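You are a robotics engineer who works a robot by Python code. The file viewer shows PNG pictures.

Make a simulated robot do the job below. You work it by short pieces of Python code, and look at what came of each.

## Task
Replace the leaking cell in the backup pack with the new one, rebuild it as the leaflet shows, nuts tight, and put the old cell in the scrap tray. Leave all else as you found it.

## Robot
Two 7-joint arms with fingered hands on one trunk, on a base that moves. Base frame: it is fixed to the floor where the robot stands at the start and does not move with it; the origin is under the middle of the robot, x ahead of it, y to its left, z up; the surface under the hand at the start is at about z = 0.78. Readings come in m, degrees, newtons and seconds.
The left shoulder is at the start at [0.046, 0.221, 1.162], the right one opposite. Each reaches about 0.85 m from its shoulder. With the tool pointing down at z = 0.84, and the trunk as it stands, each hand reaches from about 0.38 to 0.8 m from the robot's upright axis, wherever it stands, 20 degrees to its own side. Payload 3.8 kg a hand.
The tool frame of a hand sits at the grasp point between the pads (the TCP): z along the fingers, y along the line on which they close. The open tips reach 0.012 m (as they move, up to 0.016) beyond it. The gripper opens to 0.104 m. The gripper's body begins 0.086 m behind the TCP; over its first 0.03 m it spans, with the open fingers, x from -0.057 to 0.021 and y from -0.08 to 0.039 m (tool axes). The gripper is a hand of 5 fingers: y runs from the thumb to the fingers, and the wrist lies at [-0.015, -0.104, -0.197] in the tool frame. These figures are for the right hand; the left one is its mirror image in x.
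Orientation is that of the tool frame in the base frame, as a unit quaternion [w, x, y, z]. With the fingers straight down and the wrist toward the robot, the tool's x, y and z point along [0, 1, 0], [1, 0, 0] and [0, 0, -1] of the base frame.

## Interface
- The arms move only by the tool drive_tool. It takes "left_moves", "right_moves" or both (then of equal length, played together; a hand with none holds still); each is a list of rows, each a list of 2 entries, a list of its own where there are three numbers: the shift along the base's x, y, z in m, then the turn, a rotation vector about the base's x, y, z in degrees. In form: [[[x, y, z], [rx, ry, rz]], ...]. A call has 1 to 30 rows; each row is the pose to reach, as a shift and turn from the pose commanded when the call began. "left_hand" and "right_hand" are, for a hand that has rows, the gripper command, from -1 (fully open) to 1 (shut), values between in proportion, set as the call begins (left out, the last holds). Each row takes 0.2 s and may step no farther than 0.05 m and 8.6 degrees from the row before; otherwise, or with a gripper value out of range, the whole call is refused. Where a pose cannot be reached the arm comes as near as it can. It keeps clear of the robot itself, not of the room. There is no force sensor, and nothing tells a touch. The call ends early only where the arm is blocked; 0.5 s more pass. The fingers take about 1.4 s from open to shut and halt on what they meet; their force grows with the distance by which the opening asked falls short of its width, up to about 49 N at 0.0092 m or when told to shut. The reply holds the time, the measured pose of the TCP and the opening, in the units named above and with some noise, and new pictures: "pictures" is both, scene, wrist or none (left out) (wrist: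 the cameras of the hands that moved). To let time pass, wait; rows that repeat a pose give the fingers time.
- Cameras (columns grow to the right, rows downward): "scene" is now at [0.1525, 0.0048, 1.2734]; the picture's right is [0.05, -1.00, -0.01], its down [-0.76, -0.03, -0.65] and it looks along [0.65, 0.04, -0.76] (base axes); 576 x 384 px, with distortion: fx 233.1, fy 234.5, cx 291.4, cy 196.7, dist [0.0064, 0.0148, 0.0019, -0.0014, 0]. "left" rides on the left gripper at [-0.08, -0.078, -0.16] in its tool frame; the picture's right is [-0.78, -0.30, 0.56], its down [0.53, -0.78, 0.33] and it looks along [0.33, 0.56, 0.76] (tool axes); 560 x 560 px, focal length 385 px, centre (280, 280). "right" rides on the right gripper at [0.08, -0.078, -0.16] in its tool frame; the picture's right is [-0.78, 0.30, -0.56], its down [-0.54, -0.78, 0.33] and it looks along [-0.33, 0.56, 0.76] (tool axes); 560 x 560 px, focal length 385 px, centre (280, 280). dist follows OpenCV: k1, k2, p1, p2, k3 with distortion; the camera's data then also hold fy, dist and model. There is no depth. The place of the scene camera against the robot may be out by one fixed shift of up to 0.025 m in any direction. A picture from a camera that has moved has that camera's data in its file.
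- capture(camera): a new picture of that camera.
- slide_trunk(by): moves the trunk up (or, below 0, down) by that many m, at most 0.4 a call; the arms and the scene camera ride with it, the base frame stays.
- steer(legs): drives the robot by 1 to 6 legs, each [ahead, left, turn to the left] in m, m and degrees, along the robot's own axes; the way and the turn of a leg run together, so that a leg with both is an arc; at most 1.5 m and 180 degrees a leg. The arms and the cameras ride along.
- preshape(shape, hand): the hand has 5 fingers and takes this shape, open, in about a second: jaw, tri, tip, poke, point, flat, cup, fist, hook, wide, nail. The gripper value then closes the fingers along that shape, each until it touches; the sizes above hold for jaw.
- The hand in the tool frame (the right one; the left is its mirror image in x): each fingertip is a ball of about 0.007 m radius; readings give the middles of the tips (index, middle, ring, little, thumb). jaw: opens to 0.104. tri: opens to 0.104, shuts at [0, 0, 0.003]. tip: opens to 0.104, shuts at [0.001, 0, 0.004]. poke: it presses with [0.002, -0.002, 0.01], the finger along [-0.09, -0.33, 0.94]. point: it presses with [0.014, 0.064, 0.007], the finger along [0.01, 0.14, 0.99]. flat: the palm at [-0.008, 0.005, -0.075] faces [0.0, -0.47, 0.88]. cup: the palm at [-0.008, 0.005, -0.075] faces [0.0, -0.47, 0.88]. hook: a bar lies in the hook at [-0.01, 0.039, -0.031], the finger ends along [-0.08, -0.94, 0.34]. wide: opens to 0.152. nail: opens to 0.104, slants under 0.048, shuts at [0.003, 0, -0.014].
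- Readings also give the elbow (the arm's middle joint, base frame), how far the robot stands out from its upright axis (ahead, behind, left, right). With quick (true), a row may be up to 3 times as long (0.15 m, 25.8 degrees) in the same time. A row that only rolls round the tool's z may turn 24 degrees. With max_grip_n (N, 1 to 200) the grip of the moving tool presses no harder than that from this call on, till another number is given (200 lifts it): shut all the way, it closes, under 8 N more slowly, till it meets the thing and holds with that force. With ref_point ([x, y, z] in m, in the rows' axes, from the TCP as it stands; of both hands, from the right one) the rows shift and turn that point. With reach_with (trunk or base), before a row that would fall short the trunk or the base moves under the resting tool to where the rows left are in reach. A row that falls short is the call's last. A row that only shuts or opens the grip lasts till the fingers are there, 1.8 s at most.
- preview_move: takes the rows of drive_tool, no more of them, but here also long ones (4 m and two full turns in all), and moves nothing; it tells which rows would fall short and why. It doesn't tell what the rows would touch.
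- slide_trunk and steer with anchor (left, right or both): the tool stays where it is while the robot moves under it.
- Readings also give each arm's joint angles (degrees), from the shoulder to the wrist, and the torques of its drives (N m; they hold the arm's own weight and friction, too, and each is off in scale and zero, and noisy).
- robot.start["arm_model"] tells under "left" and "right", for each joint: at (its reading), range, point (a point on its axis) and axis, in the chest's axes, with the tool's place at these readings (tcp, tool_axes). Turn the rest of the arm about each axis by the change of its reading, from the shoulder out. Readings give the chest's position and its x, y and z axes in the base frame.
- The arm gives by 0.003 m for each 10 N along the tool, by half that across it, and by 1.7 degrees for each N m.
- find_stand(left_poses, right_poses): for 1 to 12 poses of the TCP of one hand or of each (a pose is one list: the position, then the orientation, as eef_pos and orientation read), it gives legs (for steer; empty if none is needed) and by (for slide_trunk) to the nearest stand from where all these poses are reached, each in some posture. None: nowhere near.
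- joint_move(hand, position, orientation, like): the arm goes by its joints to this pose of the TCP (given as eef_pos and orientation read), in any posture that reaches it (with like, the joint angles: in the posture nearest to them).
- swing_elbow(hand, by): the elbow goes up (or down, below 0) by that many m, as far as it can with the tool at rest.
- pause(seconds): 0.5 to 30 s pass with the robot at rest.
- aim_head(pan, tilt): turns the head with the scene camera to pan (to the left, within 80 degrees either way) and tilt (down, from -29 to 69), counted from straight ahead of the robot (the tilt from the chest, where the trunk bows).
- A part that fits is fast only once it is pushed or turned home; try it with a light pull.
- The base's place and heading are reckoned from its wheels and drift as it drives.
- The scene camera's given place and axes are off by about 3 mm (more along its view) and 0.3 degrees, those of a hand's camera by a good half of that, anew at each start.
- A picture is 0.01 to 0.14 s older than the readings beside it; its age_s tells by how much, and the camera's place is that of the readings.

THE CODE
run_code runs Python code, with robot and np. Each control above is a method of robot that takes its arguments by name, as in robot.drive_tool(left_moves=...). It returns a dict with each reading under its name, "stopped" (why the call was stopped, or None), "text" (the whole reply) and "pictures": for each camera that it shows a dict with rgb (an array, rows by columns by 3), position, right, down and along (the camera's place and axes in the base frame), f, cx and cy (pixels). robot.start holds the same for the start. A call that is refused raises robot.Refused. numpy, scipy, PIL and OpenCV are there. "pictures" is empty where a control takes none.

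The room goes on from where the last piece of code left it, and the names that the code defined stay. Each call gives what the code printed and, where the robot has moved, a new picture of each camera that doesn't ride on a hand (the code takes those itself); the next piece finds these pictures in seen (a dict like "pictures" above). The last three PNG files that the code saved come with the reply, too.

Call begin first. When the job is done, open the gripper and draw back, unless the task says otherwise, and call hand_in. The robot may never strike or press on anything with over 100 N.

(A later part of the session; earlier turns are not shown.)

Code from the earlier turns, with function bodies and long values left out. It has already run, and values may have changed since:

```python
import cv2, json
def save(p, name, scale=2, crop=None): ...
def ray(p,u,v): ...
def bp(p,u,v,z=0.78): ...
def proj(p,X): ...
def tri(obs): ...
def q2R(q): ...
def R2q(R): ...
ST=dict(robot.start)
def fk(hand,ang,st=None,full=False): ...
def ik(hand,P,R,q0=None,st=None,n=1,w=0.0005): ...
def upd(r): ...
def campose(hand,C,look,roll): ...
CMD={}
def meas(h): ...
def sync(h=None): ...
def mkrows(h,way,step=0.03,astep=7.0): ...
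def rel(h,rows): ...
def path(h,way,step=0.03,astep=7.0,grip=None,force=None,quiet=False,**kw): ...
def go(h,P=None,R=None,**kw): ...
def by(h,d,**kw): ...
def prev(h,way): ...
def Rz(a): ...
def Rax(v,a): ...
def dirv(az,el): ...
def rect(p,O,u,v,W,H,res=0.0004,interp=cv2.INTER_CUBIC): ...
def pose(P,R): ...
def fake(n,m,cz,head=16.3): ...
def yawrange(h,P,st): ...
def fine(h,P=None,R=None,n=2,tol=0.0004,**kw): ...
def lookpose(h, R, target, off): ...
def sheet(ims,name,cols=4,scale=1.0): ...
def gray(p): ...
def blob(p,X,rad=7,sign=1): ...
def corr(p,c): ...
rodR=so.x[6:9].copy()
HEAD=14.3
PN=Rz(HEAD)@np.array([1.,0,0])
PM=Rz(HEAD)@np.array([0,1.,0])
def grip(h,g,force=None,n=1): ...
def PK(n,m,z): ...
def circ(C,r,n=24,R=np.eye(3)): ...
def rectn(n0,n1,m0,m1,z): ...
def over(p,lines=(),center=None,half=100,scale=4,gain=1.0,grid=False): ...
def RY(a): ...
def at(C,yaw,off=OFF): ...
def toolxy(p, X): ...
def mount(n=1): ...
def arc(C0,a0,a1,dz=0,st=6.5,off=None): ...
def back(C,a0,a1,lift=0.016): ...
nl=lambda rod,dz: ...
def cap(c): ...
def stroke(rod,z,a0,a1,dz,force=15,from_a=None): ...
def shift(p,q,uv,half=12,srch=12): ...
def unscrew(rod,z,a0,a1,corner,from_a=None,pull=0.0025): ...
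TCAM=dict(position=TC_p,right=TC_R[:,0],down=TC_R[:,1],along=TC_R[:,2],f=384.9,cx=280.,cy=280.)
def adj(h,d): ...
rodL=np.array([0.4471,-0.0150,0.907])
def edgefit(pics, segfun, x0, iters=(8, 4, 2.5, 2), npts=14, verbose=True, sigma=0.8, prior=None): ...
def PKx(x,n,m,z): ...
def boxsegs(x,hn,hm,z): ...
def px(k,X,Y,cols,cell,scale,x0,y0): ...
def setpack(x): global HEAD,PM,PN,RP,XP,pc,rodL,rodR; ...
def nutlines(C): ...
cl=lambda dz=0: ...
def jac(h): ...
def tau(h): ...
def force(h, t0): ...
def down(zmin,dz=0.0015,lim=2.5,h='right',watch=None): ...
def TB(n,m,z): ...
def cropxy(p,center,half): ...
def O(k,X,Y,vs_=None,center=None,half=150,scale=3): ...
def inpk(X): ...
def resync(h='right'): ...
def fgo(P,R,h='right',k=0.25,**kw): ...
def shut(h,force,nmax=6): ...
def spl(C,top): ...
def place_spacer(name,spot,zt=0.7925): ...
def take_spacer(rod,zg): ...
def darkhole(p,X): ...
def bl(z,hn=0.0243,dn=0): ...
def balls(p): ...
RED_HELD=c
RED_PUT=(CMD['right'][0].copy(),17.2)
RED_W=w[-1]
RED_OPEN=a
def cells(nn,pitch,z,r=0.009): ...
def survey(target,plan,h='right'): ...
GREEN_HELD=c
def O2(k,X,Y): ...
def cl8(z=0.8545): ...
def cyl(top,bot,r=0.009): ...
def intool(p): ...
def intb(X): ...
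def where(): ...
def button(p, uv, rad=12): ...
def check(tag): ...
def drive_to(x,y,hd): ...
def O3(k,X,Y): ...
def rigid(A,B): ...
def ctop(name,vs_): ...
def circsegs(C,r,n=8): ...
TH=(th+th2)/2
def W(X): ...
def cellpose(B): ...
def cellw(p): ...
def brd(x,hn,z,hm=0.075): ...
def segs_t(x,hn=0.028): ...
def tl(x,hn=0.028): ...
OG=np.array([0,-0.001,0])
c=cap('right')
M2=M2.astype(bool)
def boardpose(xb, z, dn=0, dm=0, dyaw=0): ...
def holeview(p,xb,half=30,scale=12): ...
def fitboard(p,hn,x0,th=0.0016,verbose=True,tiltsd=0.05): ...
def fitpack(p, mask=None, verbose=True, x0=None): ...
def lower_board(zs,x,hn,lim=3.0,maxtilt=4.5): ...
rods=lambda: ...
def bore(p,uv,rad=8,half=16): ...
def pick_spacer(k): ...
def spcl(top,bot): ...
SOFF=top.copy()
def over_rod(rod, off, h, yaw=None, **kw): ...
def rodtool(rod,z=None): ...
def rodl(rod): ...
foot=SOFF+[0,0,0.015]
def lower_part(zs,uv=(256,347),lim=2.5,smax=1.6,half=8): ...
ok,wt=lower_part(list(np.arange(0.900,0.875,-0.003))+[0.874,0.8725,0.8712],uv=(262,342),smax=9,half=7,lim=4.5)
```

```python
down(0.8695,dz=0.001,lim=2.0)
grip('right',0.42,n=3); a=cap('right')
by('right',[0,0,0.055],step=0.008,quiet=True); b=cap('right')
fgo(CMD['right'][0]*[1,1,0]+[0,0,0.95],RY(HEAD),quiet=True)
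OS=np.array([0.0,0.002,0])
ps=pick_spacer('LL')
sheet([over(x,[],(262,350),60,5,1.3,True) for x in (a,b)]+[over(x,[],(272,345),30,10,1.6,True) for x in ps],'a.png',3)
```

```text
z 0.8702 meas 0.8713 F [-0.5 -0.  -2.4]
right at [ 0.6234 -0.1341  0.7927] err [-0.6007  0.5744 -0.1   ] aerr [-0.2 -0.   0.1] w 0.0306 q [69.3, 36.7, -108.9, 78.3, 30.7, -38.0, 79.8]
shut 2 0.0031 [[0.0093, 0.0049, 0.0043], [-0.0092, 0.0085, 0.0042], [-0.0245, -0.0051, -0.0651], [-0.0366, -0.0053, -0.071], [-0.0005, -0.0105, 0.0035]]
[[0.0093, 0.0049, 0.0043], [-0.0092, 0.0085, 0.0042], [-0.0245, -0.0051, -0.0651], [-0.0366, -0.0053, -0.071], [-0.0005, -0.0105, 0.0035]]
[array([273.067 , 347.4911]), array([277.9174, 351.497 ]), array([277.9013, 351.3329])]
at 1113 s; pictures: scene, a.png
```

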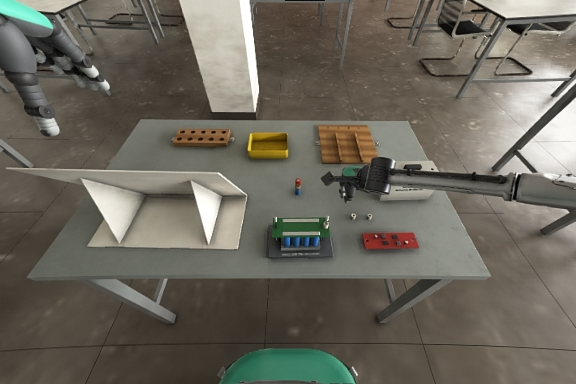

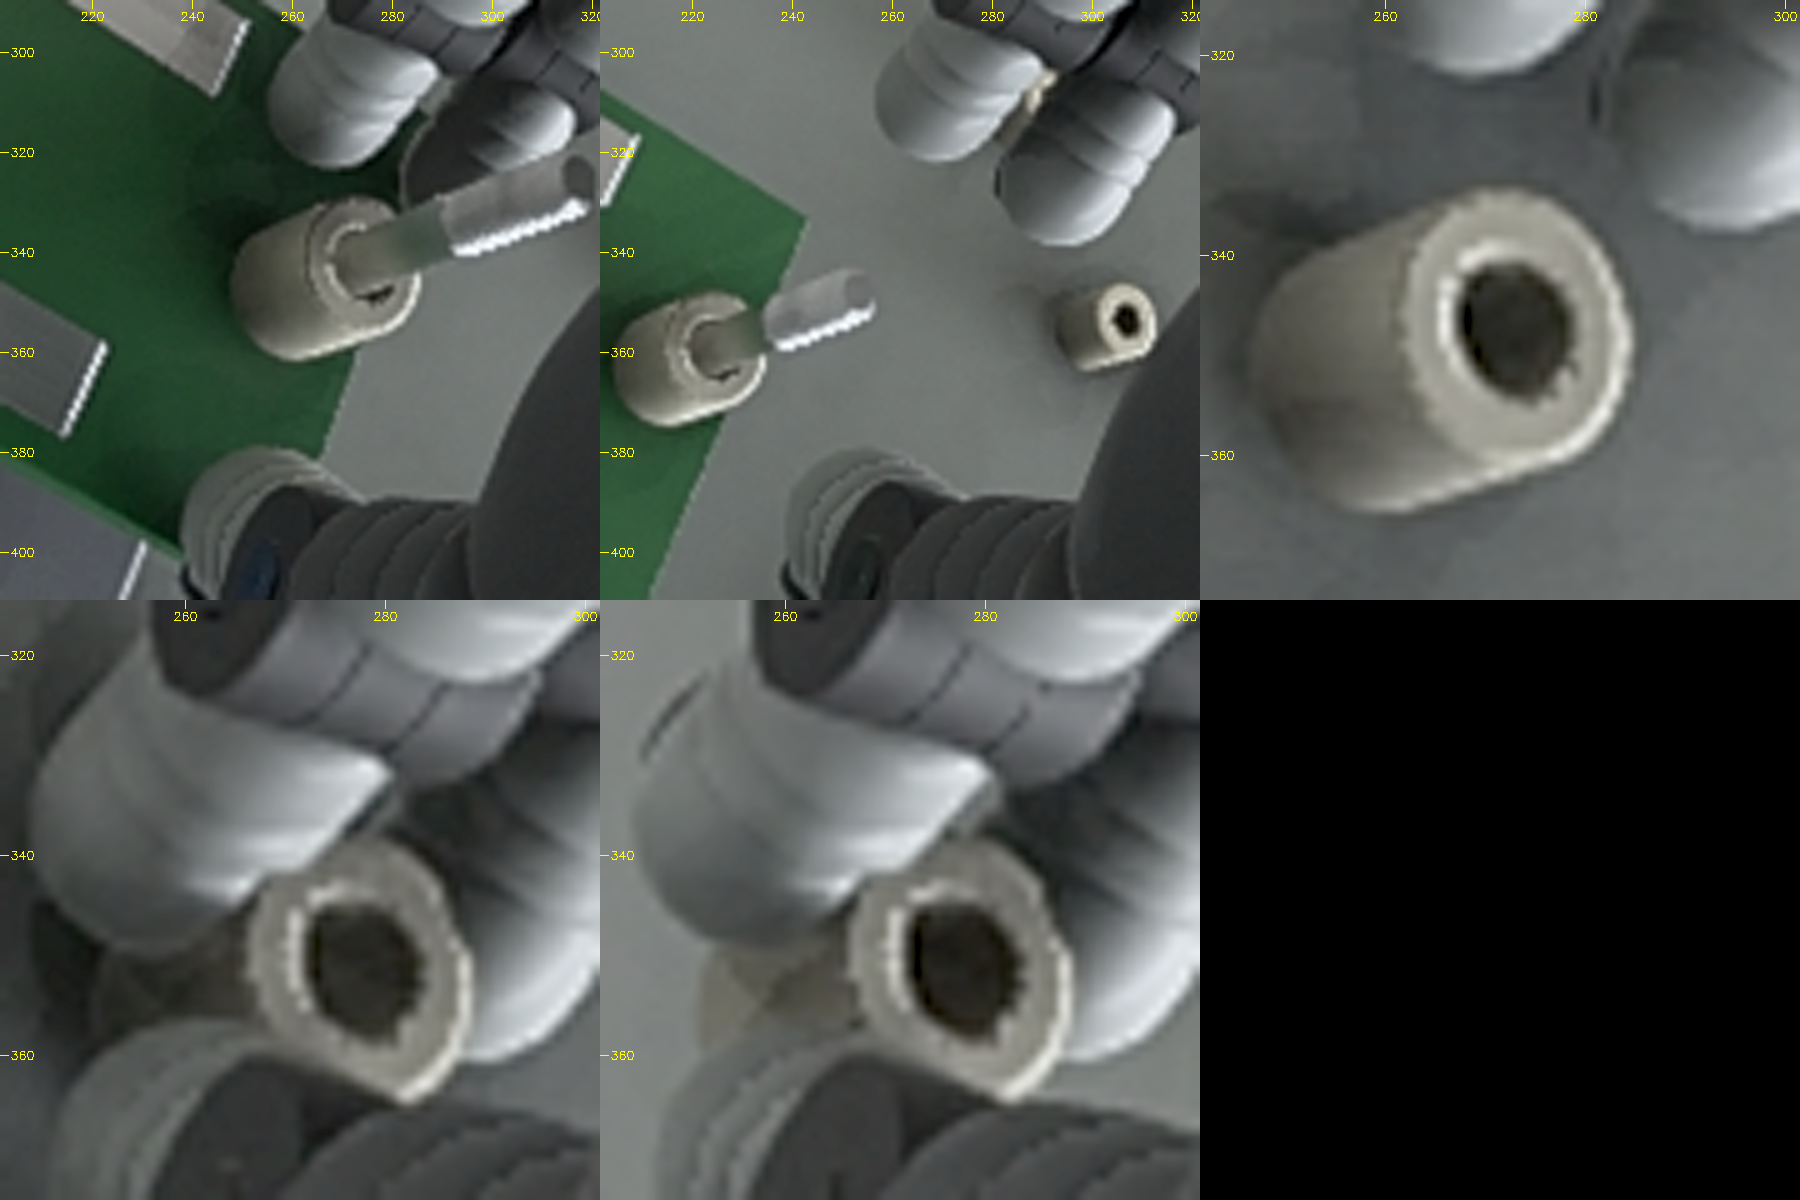

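```python
def sight_spacer(rod,ztop=-0.0022,uv=None):
    global SOFF,foot
    fgo(CMD['right'][0]*[1,1,0]+[0,0,0.96],RY(HEAD),quiet=True)
    p=cap('right'); q=bore(p,(277,348),rad=10) if uv is None else uv
    SOFF=bp(TCAM,*q,ztop); foot=SOFF+[0,0,0.015]
    over_rod(rod,foot,0.04,quiet=True); p=cap('right'); q2=bore(p,q) if uv is None else uv; print(q,q2)
    if q2 is not None: SOFF=bp(TCAM,*q2,ztop); foot=SOFF+[0,0,0.015]
    over_rod(rod,foot,0.022,step=0.01,quiet=True); a=cap('right'); La=rodl(rod)
    over_rod(rod,foot,0.003,step=0.006); b=cap('right'); Lb=rodl(rod); print(SOFF)
    sheet([over(intool(x),L+spcl(SOFF,foot)[1:],(254,356),36,13,1.5,True) for x,L in ((a,La),(b,Lb))],'a.png',2)
sight_spacer(rodL)
```

```text
Traceback (most recent call last):
  File "code118", line 11, in <module>
    sight_spacer(rodL)
    ~~~~~~~~~~~~^^^^^^
  File "code118", line 5, in sight_spacer
    SOFF=bp(TCAM,*q,ztop); foot=SOFF+[0,0,0.015]
TypeError: Value after * must be an iterable, not NoneType
at 1114 s; pictures: scene
```

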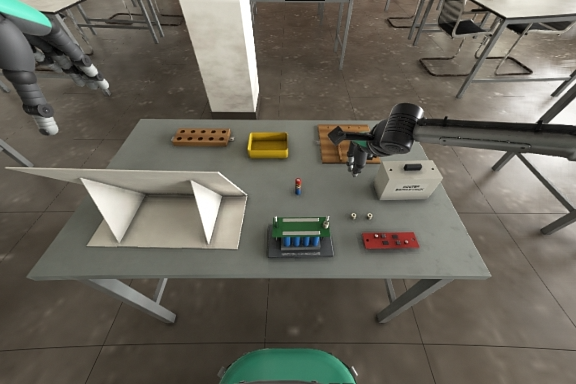

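```python
p=cap('right'); print(ST['right_fingertips'],ST['right_width'])
sheet([over(x,[],(272,348),30,12,1.6,True) for x in (ps[2],p)],'a.png',2)
```

```text
[[0.0093, 0.0049, 0.0043], [-0.0092, 0.0085, 0.0042], [-0.0245, -0.0051, -0.0651], [-0.0366, -0.0053, -0.071], [-0.0005, -0.0105, 0.0035]] 0.0031
at 1114 s; pictures: a.png
```

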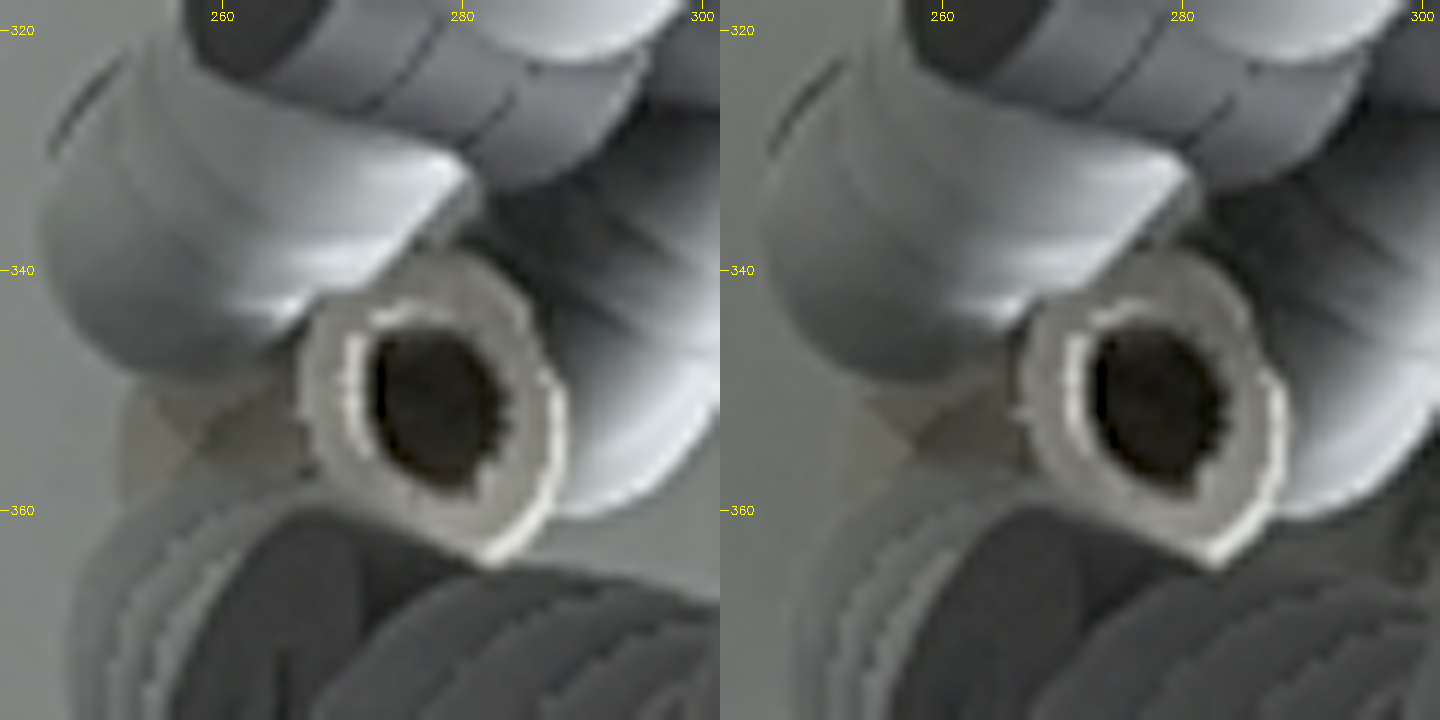

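```python
def bore(p,uv,rad=8,half=16):
    u,v=int(round(uv[0])),int(round(uv[1])); g=p['rgb'][v-half:v+half+1,u-half:u+half+1].astype(np.float32).mean(2)
    g=cv2.resize(g,None,fx=4,fy=4,interpolation=cv2.INTER_CUBIC); hi=np.percentile(g,85); c=4*half
    lo=g[c-4*rad:c+4*rad,c-4*rad:c+4*rad].min()
    for fr in (0.45,0.35,0.25,0.18,0.12):
        m=(g<lo+fr*(hi-lo)).astype(np.uint8)
        n,lab,stt,cen=cv2.connectedComponentsWithStats(m,connectivity=4); best=None
        for i in range(1,n):
            if 16*50<stt[i,4]<16*190 and stt[i,0]>0 and stt[i,1]>0 and stt[i,2]<60 and stt[i,3]<68:
                q=(cen[i]+0.5)/4-0.5+[u-half,v-half]; d=np.linalg.norm(q-uv)
                if d<rad and (best is None or d<best[0]): best=(d,q,stt[i,4]/16)
        if best is not None: return best[1]
print(bore(p,(277,348),10))
sight_spacer(rodL)
```

```text
[277.9923 351.1384]
[278.0005 351.1455] [278.1035 351.5966]
right at [0.4564 0.0271 0.9218] err [ 0.2698 -0.1645 -1.2   ] aerr [-0.1  0.1 -0. ] w 0.0018 q [79.2, 21.2, -105.4, 105.5, 34.6, -75.7, 96.9]
[-0.0017  0.0014 -0.0022]
at 1118 s; pictures: scene, a.png
```

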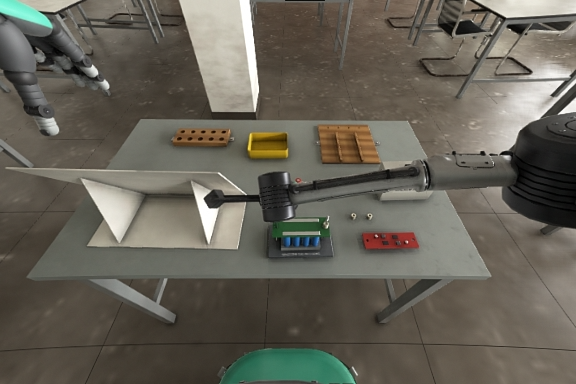

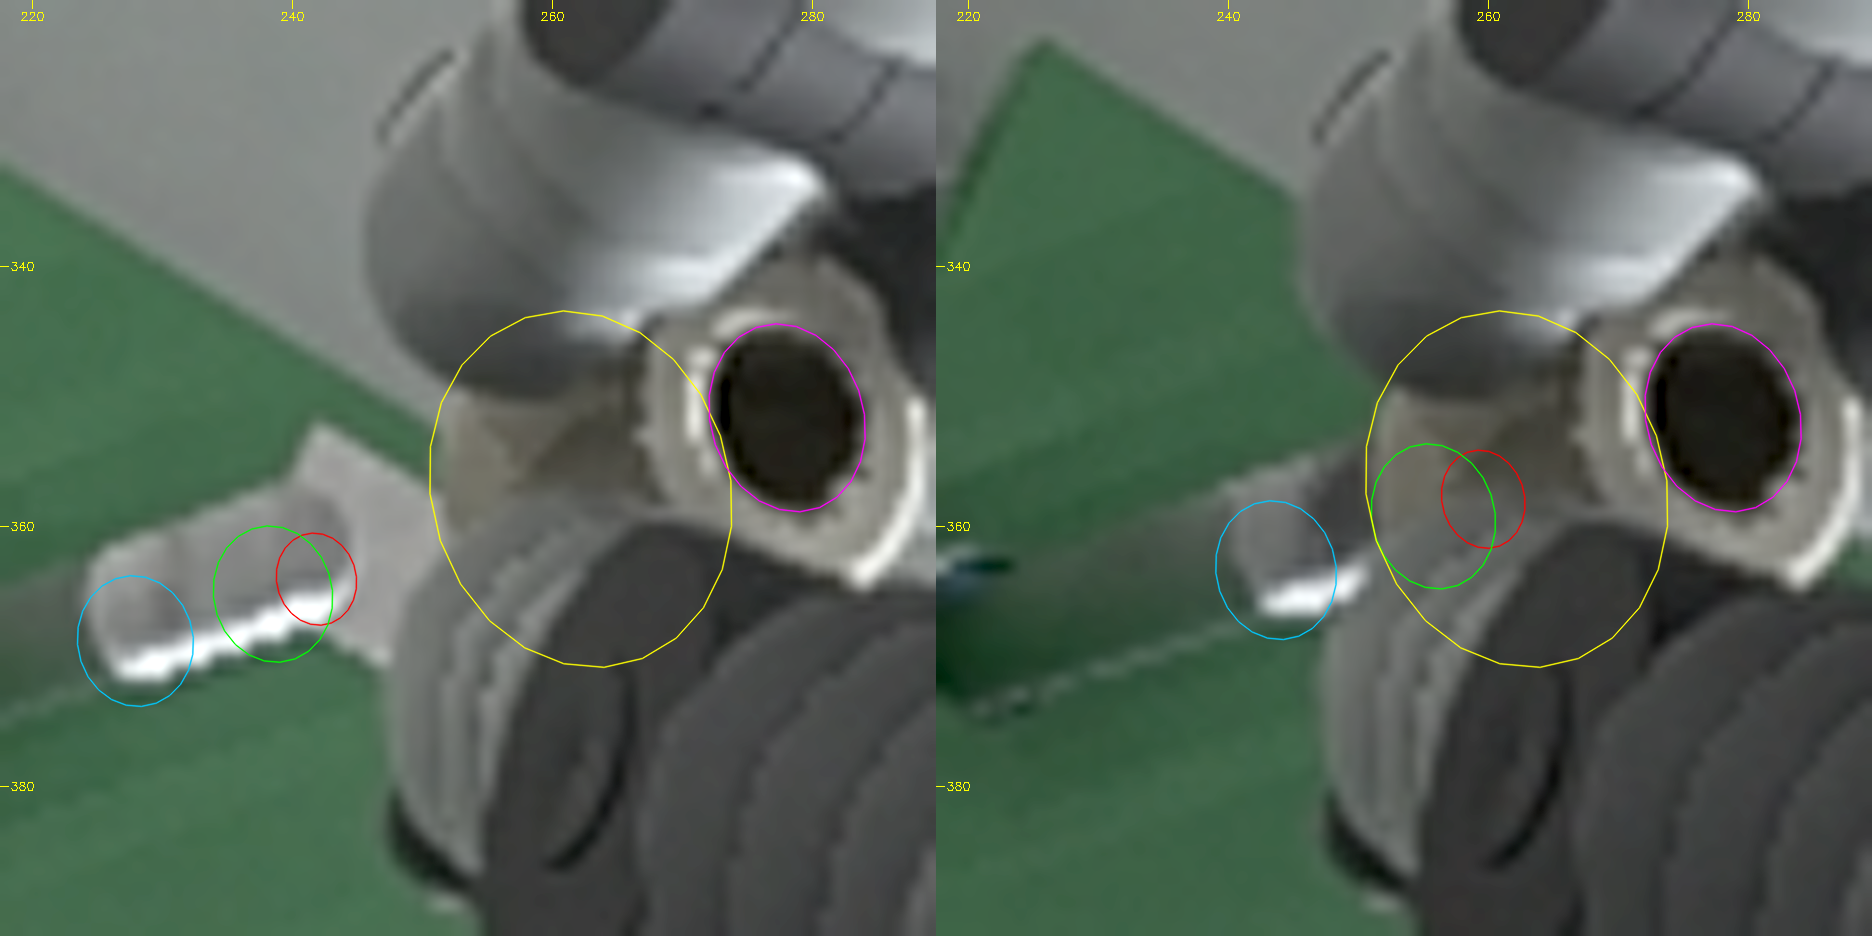

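```python
def nudge(du,dv,X=None):
    # the target shows (du,dv) px from where it should: move the hand to it
    X=foot if X is None else X; uv=proj(TCAM,X); d=CMD['right'][1]@(bp(TCAM,uv[0]+du,uv[1]+dv,X[2])-X); d[2]=0
    by('right',d,quiet=True); print('nudge n,m',round(d@PN*1000,2),round(d@PM*1000,2)); return d
dL=nudge(-0.2,-2.2)
z0=CMD['right'][0][2]
ok,wt=lower_part(z0-0.0015*np.arange(1,8),uv=(274,351),smax=2.0)
sheet([over(x,[],(264,356),30,8,1.5,True) for x in wt],'a.png',4)
```

```text
nudge n,m 1.02 0.55
0.9212 F [0.2 0.2 0. ] shift [-0. -0.] 1.0 0.0017
0.9197 F [0.1 0.  0.3] shift [0. 0.] 1.0 0.0017
0.9182 F [ 0.2 -0.1  0.2] shift [0. 0.] 1.0 0.0017
0.9167 F [-0.1 -0.1  0.2] shift [ 0.  -0.1] 0.99 0.0017
0.9152 F [0.  0.1 0.3] shift [ 0.  -0.1] 0.99 0.0017
0.9137 F [ 0.1  0.2 -0.1] shift [ 0.  -0.1] 0.99 0.0017
0.9122 F [0.1 0.2 0.1] shift [ 0.  -0.1] 0.99 0.0017
at 1123 s; pictures: scene, a.png
```

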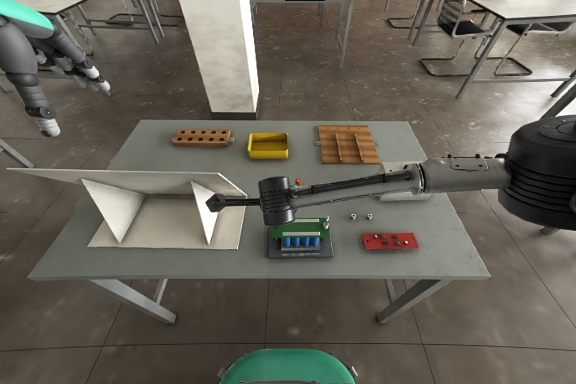

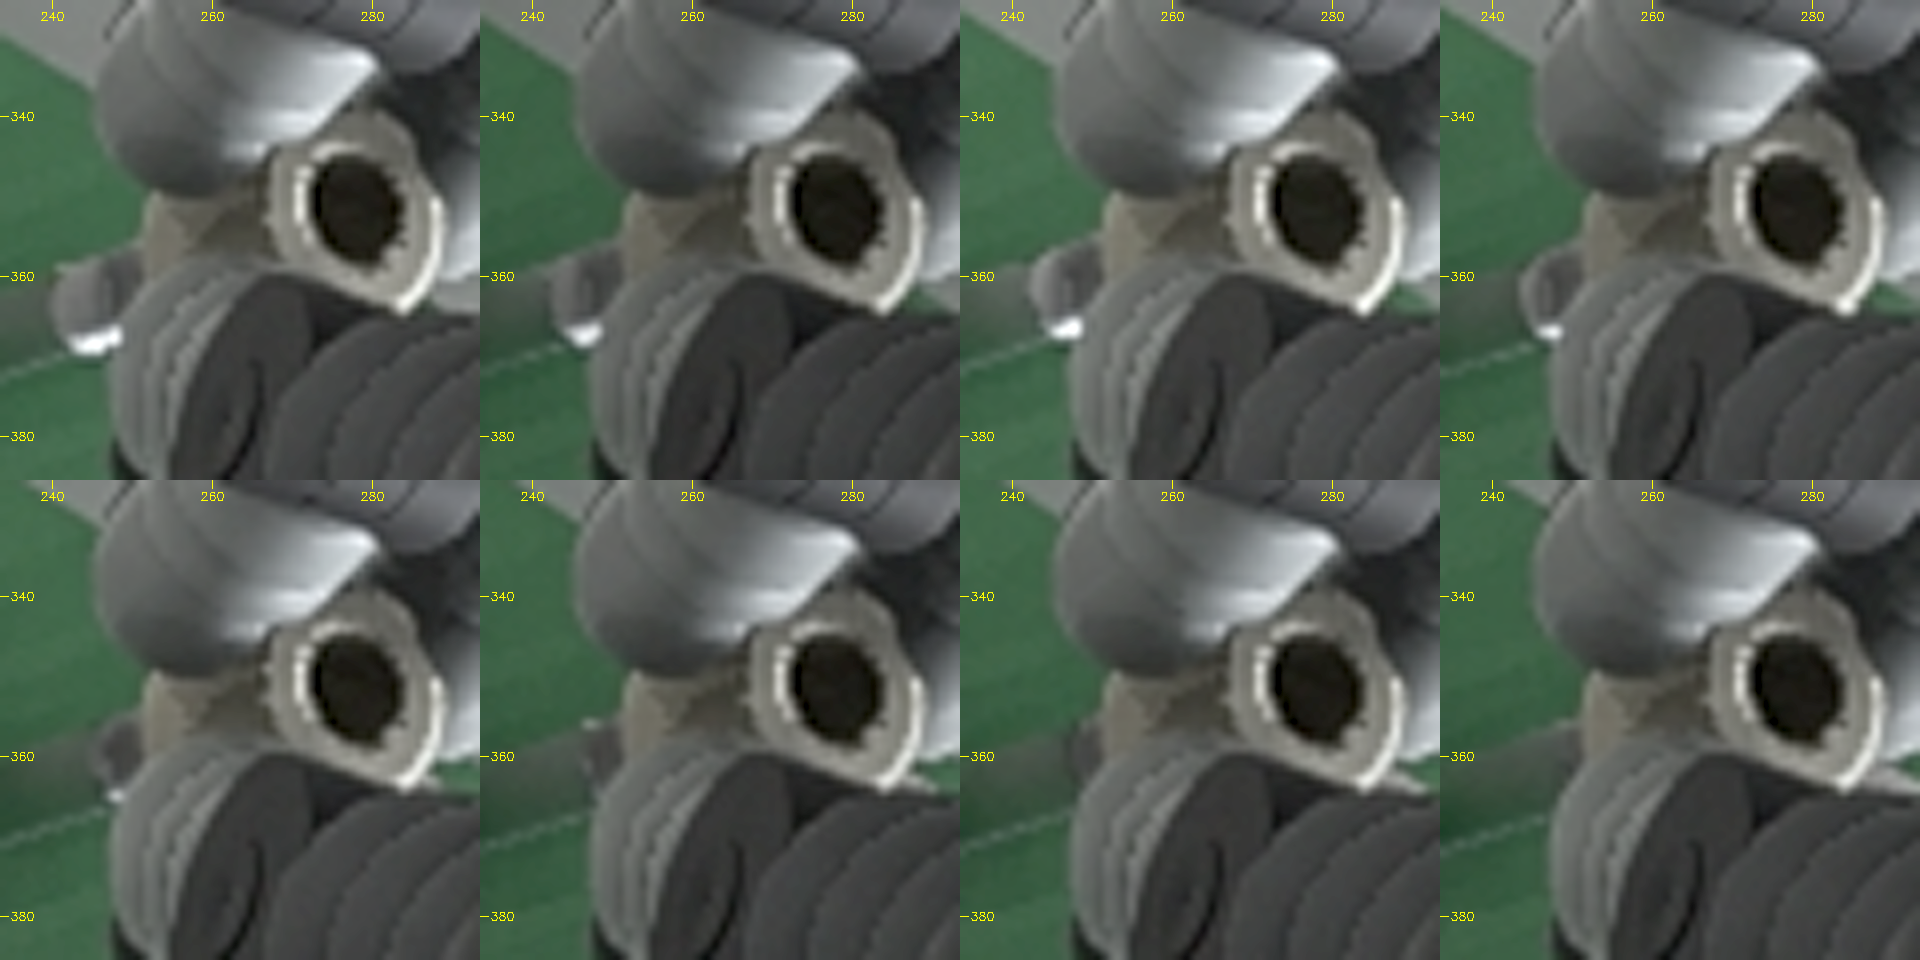

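```python
grip('right',1,force=3,n=1)
ok,wt=lower_part(list(np.arange(0.909,0.875,-0.003))+[0.874,0.8728,0.8716,0.8704],uv=(262,350),smax=9,half=7,lim=3.5)
sheet([over(x,[],(275,350),40,6,1.5,True) for x in wt],'a.png',4)
```

```text
0.909 F [ 0.6  0.8 -1.4] shift [-0.1 -0.1] 0.89 0.0029
0.906 F [ 0.1  0.3 -0.2] shift [ 0.1 -0.7] 0.89 0.0029
0.903 F [-0.1  0.  -0.9] shift [ 0.7 -1.2] 0.74 0.0032
0.9 F [-0.4  0.  -1. ] shift [ 0.2 -1.2] 0.6 0.0032
0.897 F [ 0.5  0.8 -1.8] shift [-0.1 -1.4] 0.59 0.0032
0.894 F [ 0.4  0.8 -1.7] shift [ 0.7 -2. ] 0.55 0.0036
0.891 F [-0.1  0.1 -0.2] shift [ 0.8 -2. ] 0.55 0.0037
0.888 F [ 0.1 -0.1 -0.7] shift [ 1.3 -1.7] 0.48 0.0044
0.885 F [ 0.3  0.7 -1.2] shift [ 1.3 -1.7] 0.43 0.0044
0.882 F [ 0.3  0.5 -0.9] shift [ 1.4 -1.7] 0.43 0.0044
0.879 F [-0.   0.2 -1.5] shift [ 1.2 -1.6] 0.5 0.0044
0.876 F [ 0.3  0.5 -1.2] shift [ 0.4 -1.2] 0.4 0.0044
0.874 F [ 0.2  0.4 -0.9] shift [ 1.3 -1.7] 0.44 0.0044
0.8728 F [-0.1  0.2 -0.5] shift [ 0.3 -1.1] 0.59 0.004
0.8716 F [-0.5  0.1 -0.7] shift [ 0.2 -1. ] 0.59 0.004
0.8704 F [-0.3  0.2 -2.4] shift [ 0.4 -1.1] 0.54 0.004
at 1133 s; pictures: scene
```

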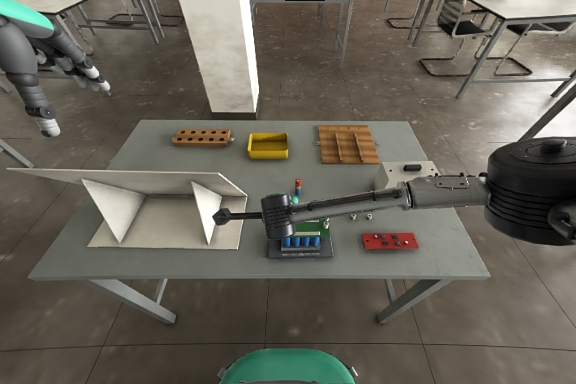

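```python
by('right',[0,0,0.0007],quiet=True); grip('right',0.42,n=3); a=cap('right')
by('right',[0,0,0.055],step=0.008,quiet=True)
fgo(CMD['right'][0]*[1,1,0]+[0,0,0.955],RY(HEAD),quiet=True)
v1=survey(PK(0.0,0,0.858),[(HEAD,(0.03,0.03,0.095))])
grip('right',-0.12,n=2)
RPt=W(RED_PUT[0]); RYw=RED_PUT[1]+TH
fgo([RPt[0],RPt[1],0.955],RY(HEAD),quiet=True)
vr=survey(RPt,[(RYw,(0.0,0.0,0.10)),(RYw+45,(0.02,0.02,0.10)),(RYw+90,(0.02,0.02,0.10)),(RYw,(0.03,0.03,0.06))])
xr=np.array([RPt[0],RPt[1],np.radians(RYw),0.7965])
xr=edgefit(vr,lambda x,p:boxsegs(x,0.025,0.075,x[3]),xr); print(np.degrees(xr[2]))
sheet([over(v1[0],bl(0.858,0.029)+rods()+spl(rodL,0.874)[:1]+spl(rodR,0.874)[:1],PK(0,0,0.86),150,3,1.4,True)]+[over(p,brd(xr,0.025,xr[3]),RPt,150,3,1.3,True) for p in vr[:3]],'a.png',2)
```

```text
edgefit [ 0.5471 -0.2813  0.3233  0.7987] n 135 med res 0.45
18.524419742671817
at 1150 s; pictures: scene, a.png
```

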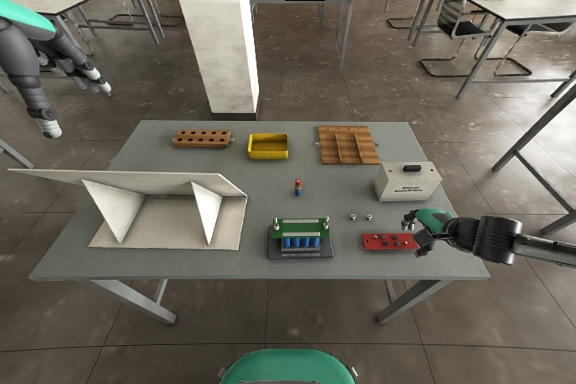

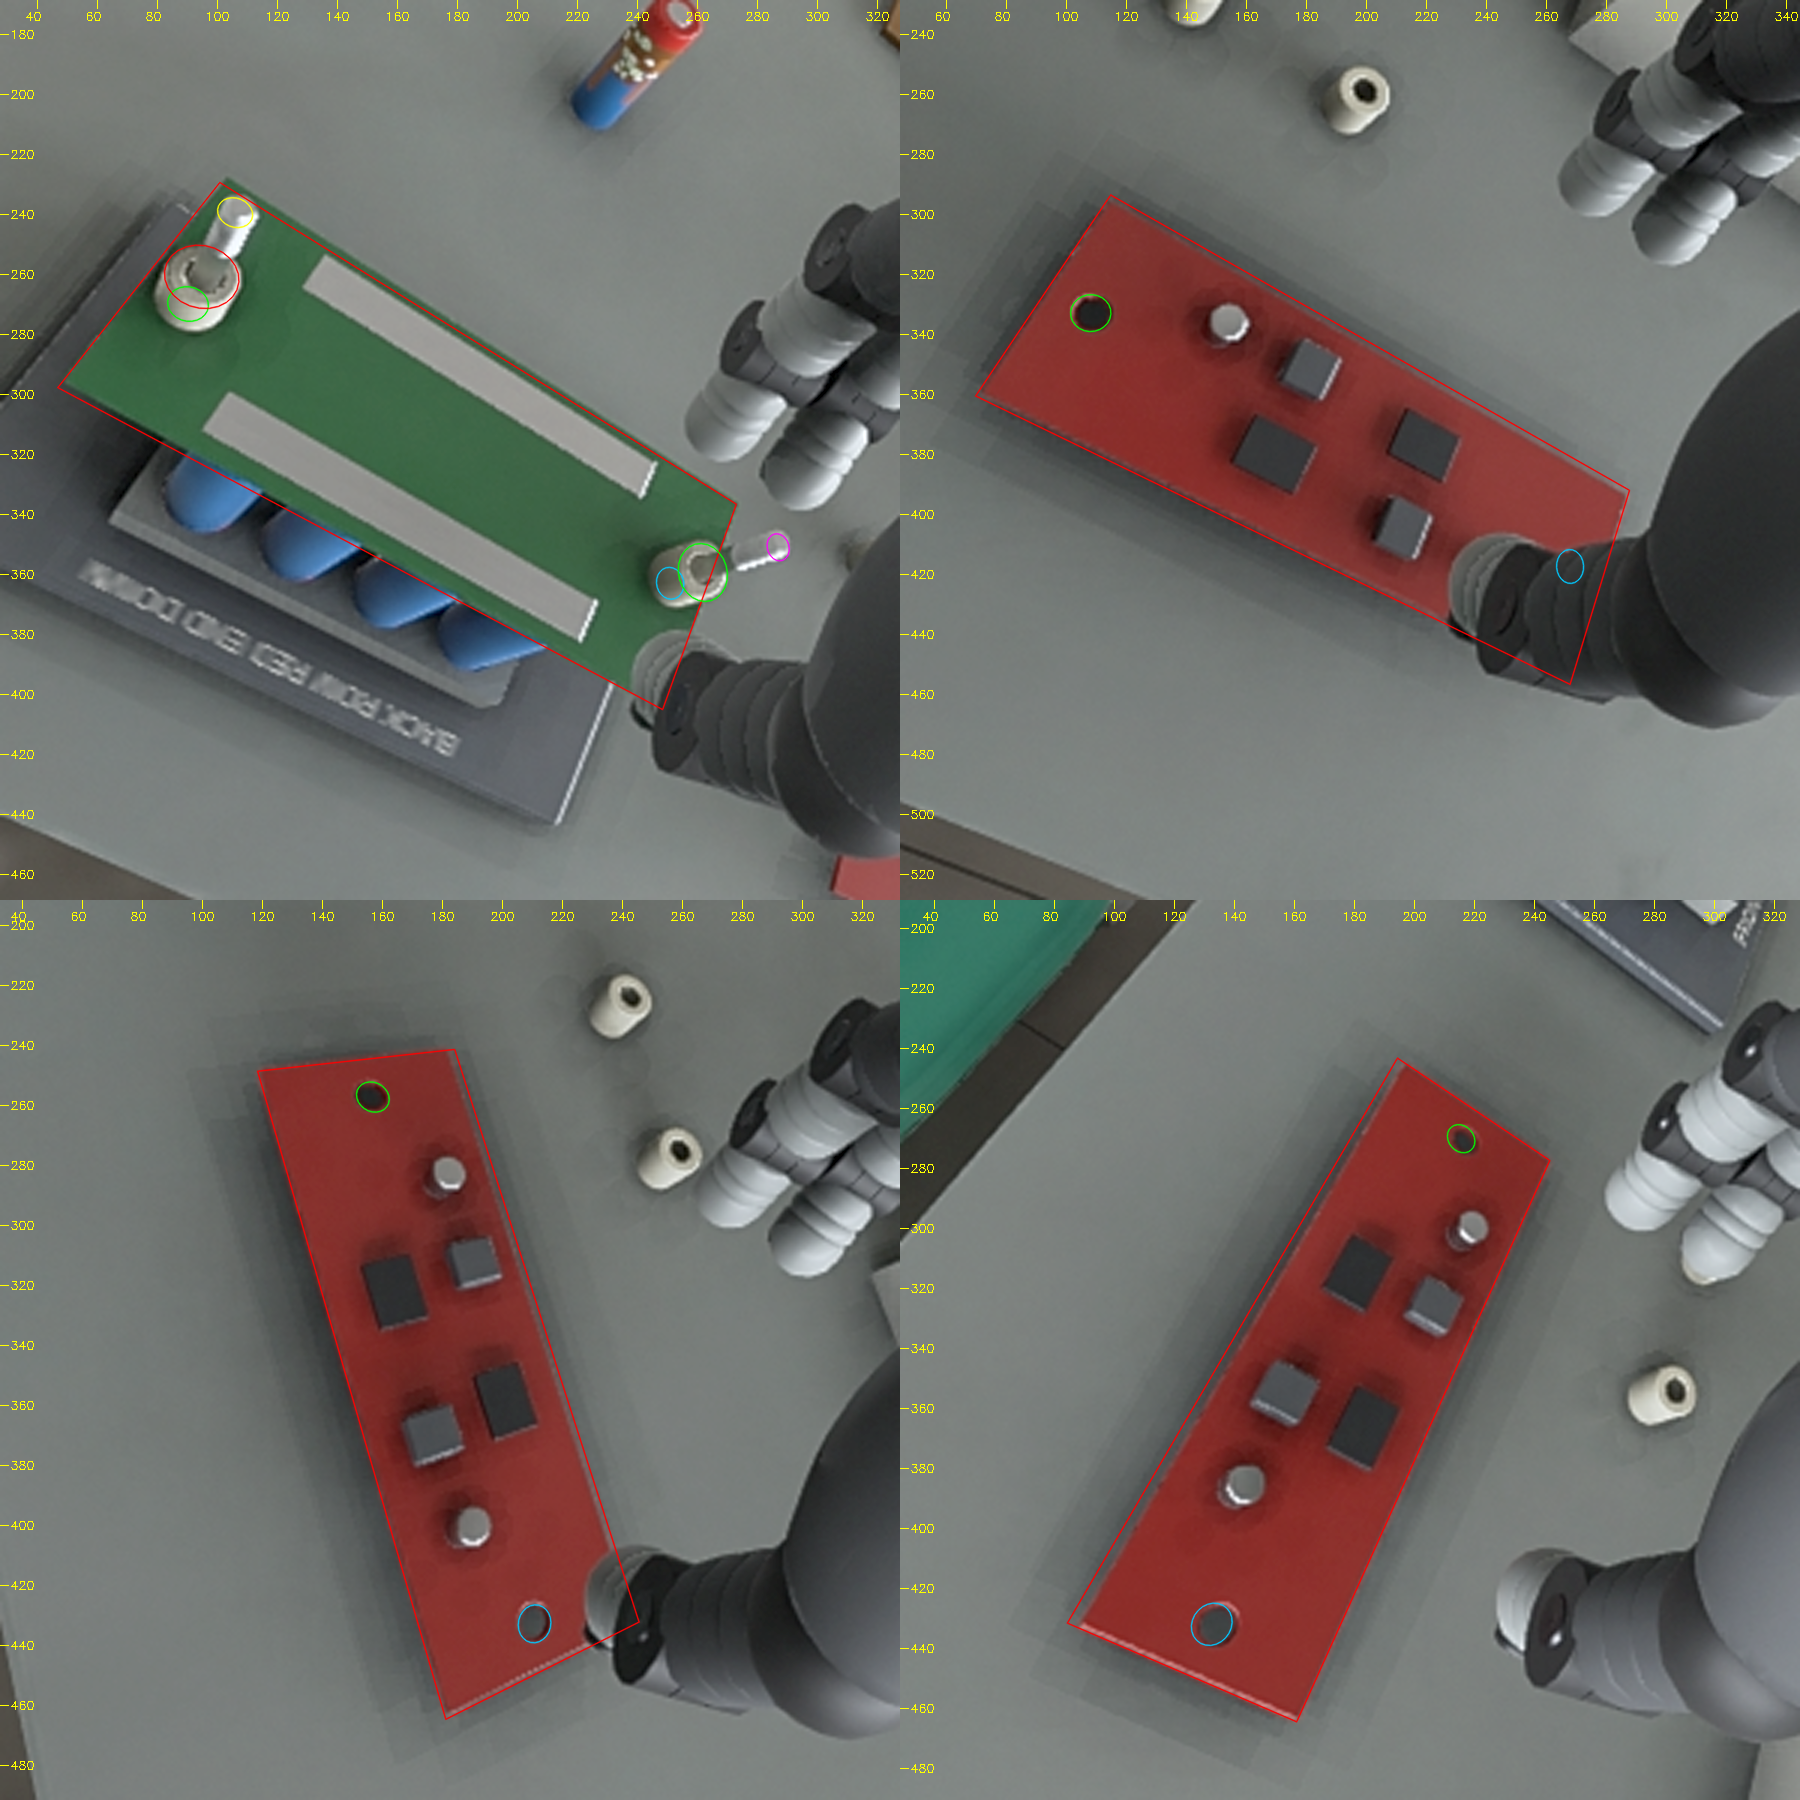

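```python
def fitflat(p,hn,x0,th=0.0016,tiltsd=0.002):
    q=dict(intool(p),mask=M2)
    def sg(x,p):
        c,h,R=segs_t(x,x[6]); dz=R@np.array([0,0,th])
        return [(c[0],c[1]),(c[1],c[2]),(c[2],c[3]),(c[3]+dz,c[0]+dz)]
    pr=lambda x:[(x[3]-0.0028)/0.02,x[4]/tiltsd*3,x[5]/tiltsd*3,(x[6]-hn)/0.001,(x[7]-0.0042)/0.0003]
    x=edgefit([q],sg,list(x0[:6])+[hn,0.0042],iters=(7,4,3,2,2),npts=80,prior=pr,verbose=False)
    print('board mm',(x[[0,1,3,6]]*1000).round(2),'deg yaw,rx,ry',np.degrees(x[[2,4,5]]).round(2))
    return x
x0=np.array([0,-0.001,0,0.0028,0,0])
for p in (RED_HELD,RED_W,RED_OPEN): fitflat(p,0.024,x0); print(p['tool'][0],p['tips'][[0,1,4]].tolist())
for p in (GREEN_HELD,c): fitflat(p,0.029,x0)
RYw=np.degrees(xr[2]); RC=np.array([xr[0],xr[1],0.8005])
fgo(*at(RC+[0,0,0.05],RYw,OG),quiet=True); fgo(*at(RC,RYw,OG),step=0.01)
a=cap('right'); print(ST['right_fingertips']); xa=fitflat(a,0.024,x0)
sheet([over(intool(q),tl(xa,xa[6]),(230,350),150,3,1.3,True) for q in (RED_HELD,a)],'a.png',2)
```

```text
board mm [ 0.3  -0.24  3.44 24.21] deg yaw,rx,ry [ 0.62 -0.   -0.  ]
[ 0.4624 -0.0604  0.9279] [[0.009, 0.0281, 0.0044], [-0.0096, 0.0286, 0.0038], [-0.0001, -0.0311, 0.0023]]
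board mm [ 0.44 -0.27  2.18 23.9 ] deg yaw,rx,ry [-0.22  0.    0.  ]
[ 0.5244 -0.3094  0.7992] [[0.009, 0.0281, 0.0044], [-0.0096, 0.0286, 0.0038], [-0.0001, -0.0311, 0.0023]]
board mm [ 0.41 -0.55  1.1  23.92] deg yaw,rx,ry [-0. -0.  0.]
[ 0.5233 -0.31    0.7987] [[0.0094, 0.0357, 0.0039], [-0.0084, 0.0358, 0.0046], [-0.0012, -0.038, 0.0029]]
board mm [ 0.53 -1.43  1.89 28.76] deg yaw,rx,ry [-0.44 -0.   -0.  ]
board mm [ 0.44 -0.41  2.33 28.78] deg yaw,rx,ry [-0.27 -0.   -0.  ]
right at [ 0.5477 -0.2816  0.7997] err [-0.3035 -0.6557 -0.8   ] aerr [-0.1 -0.1 -0.1] w 0.0559 q [64.9, 66.2, -109.1, 103.5, 15.1, -35.0, 84.2]
[[0.0089, 0.036, 0.0041], [-0.0098, 0.0361, 0.0033], [-0.0246, -0.007, -0.056], [-0.0364, -0.0079, -0.0615], [-0.0003, -0.0365, 0.0029]]
board mm [-0.44 -0.26  2.75 23.88] deg yaw,rx,ry [-0.13 -0.    0.  ]
at 1153 s; pictures: scene, a.png
```

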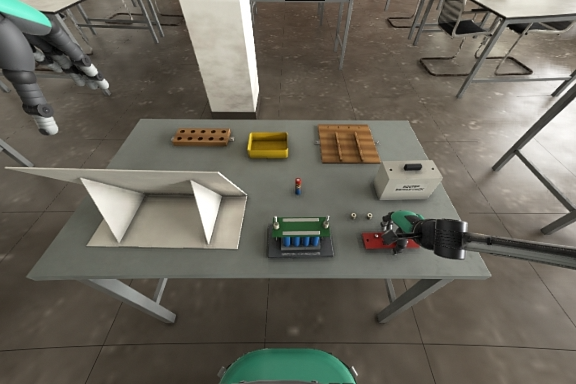

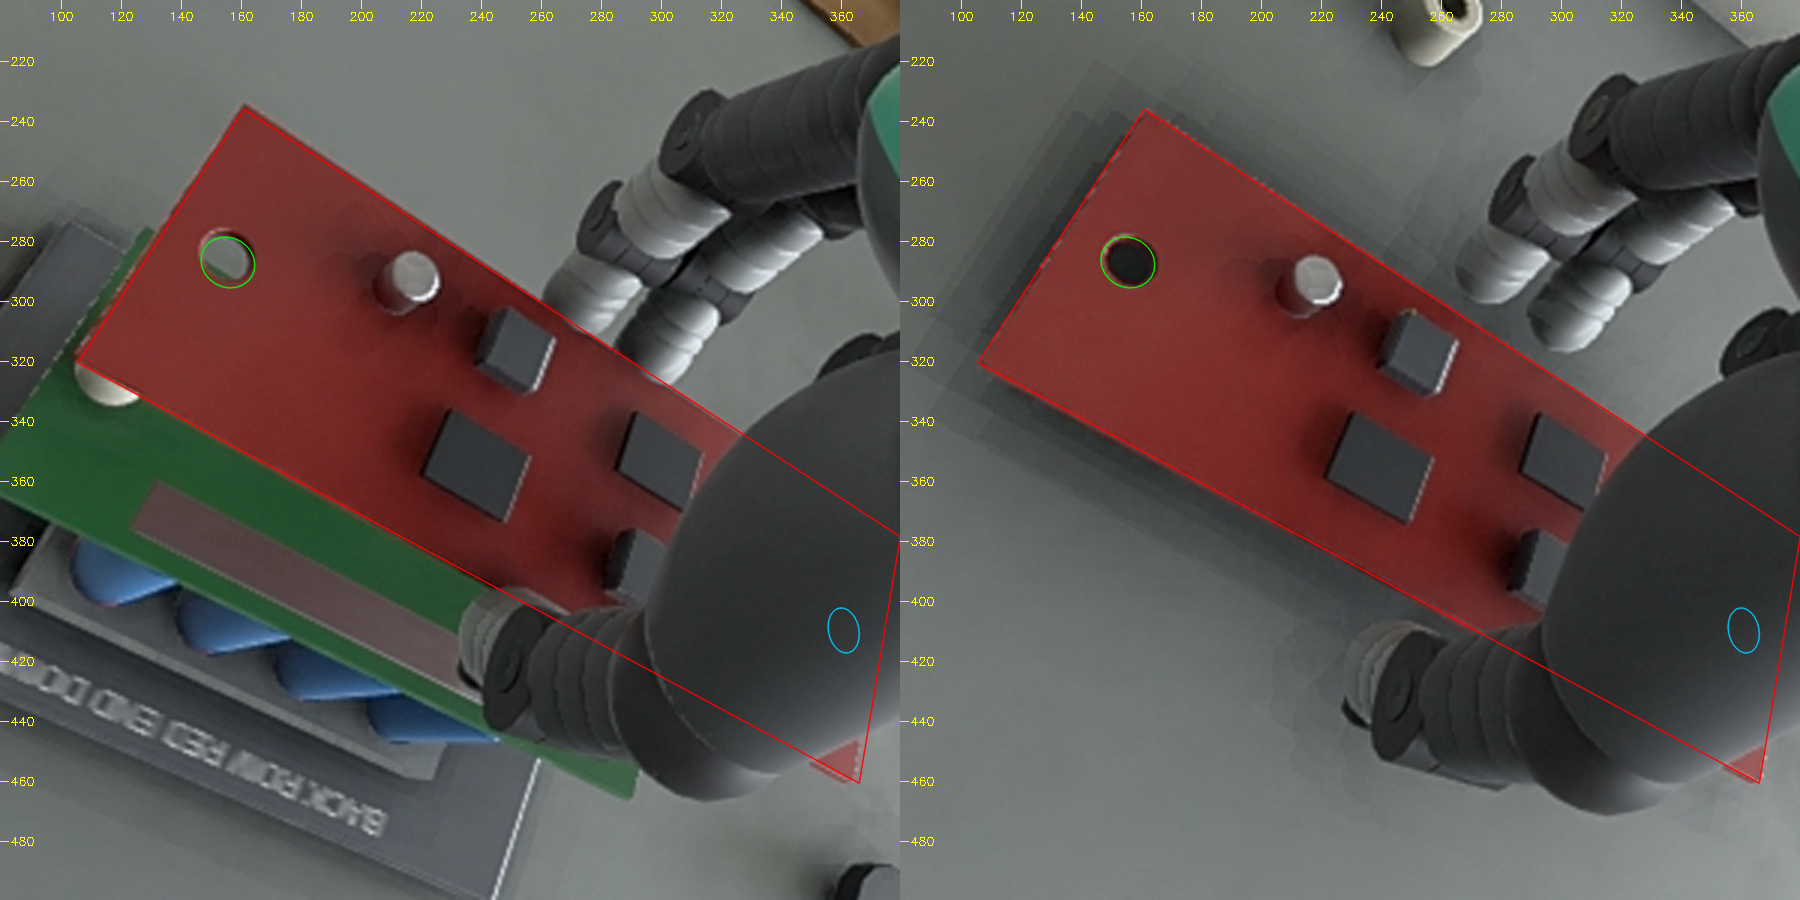

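```python
by('right',CMD['right'][1]@np.array([-0.0005,0,0])+[0,0,-0.0002],quiet=True)
shut('right',5); b=cap('right'); fitboard(b,0.024,xa)
by('right',[0,0,0.006],step=0.003); c2=cap('right'); print(ST['right_fingertips']); xb=fitboard(c2,0.024,xa)
sheet([over(intool(q),tl(xb,xb[6]),(230,350),150,3,1.3,True) for q in (b,c2)],'a.png',2)
```

```text
shut 1 0.0448 [[0.0091, 0.0288, 0.0048], [-0.0091, 0.0304, 0.0036], [-0.0244, -0.0058, -0.0643], [-0.0376, -0.0062, -0.0689], [0.0001, -0.0293, 0.003]]
board mm [0.89 1.03 2.84] deg yaw,rx,ry [-0.28  0.08 -0.3 ]
right at [ 0.548  -0.281   0.8063] err [-0.0862  0.5824  0.1998] aerr [-0.1 -0.1 -0.1] w 0.0448 q [65.6, 66.9, -109.0, 104.4, 16.0, -35.2, 83.2]
[[0.0091, 0.0288, 0.0048], [-0.0091, 0.0304, 0.0036], [-0.0249, -0.0051, -0.0638], [-0.0376, -0.0062, -0.0689], [0.0001, -0.0293, 0.003]]
board mm [0.82 1.09 2.82] deg yaw,rx,ry [-0.38  0.13 -1.11]
at 1156 s; pictures: scene, a.png
```

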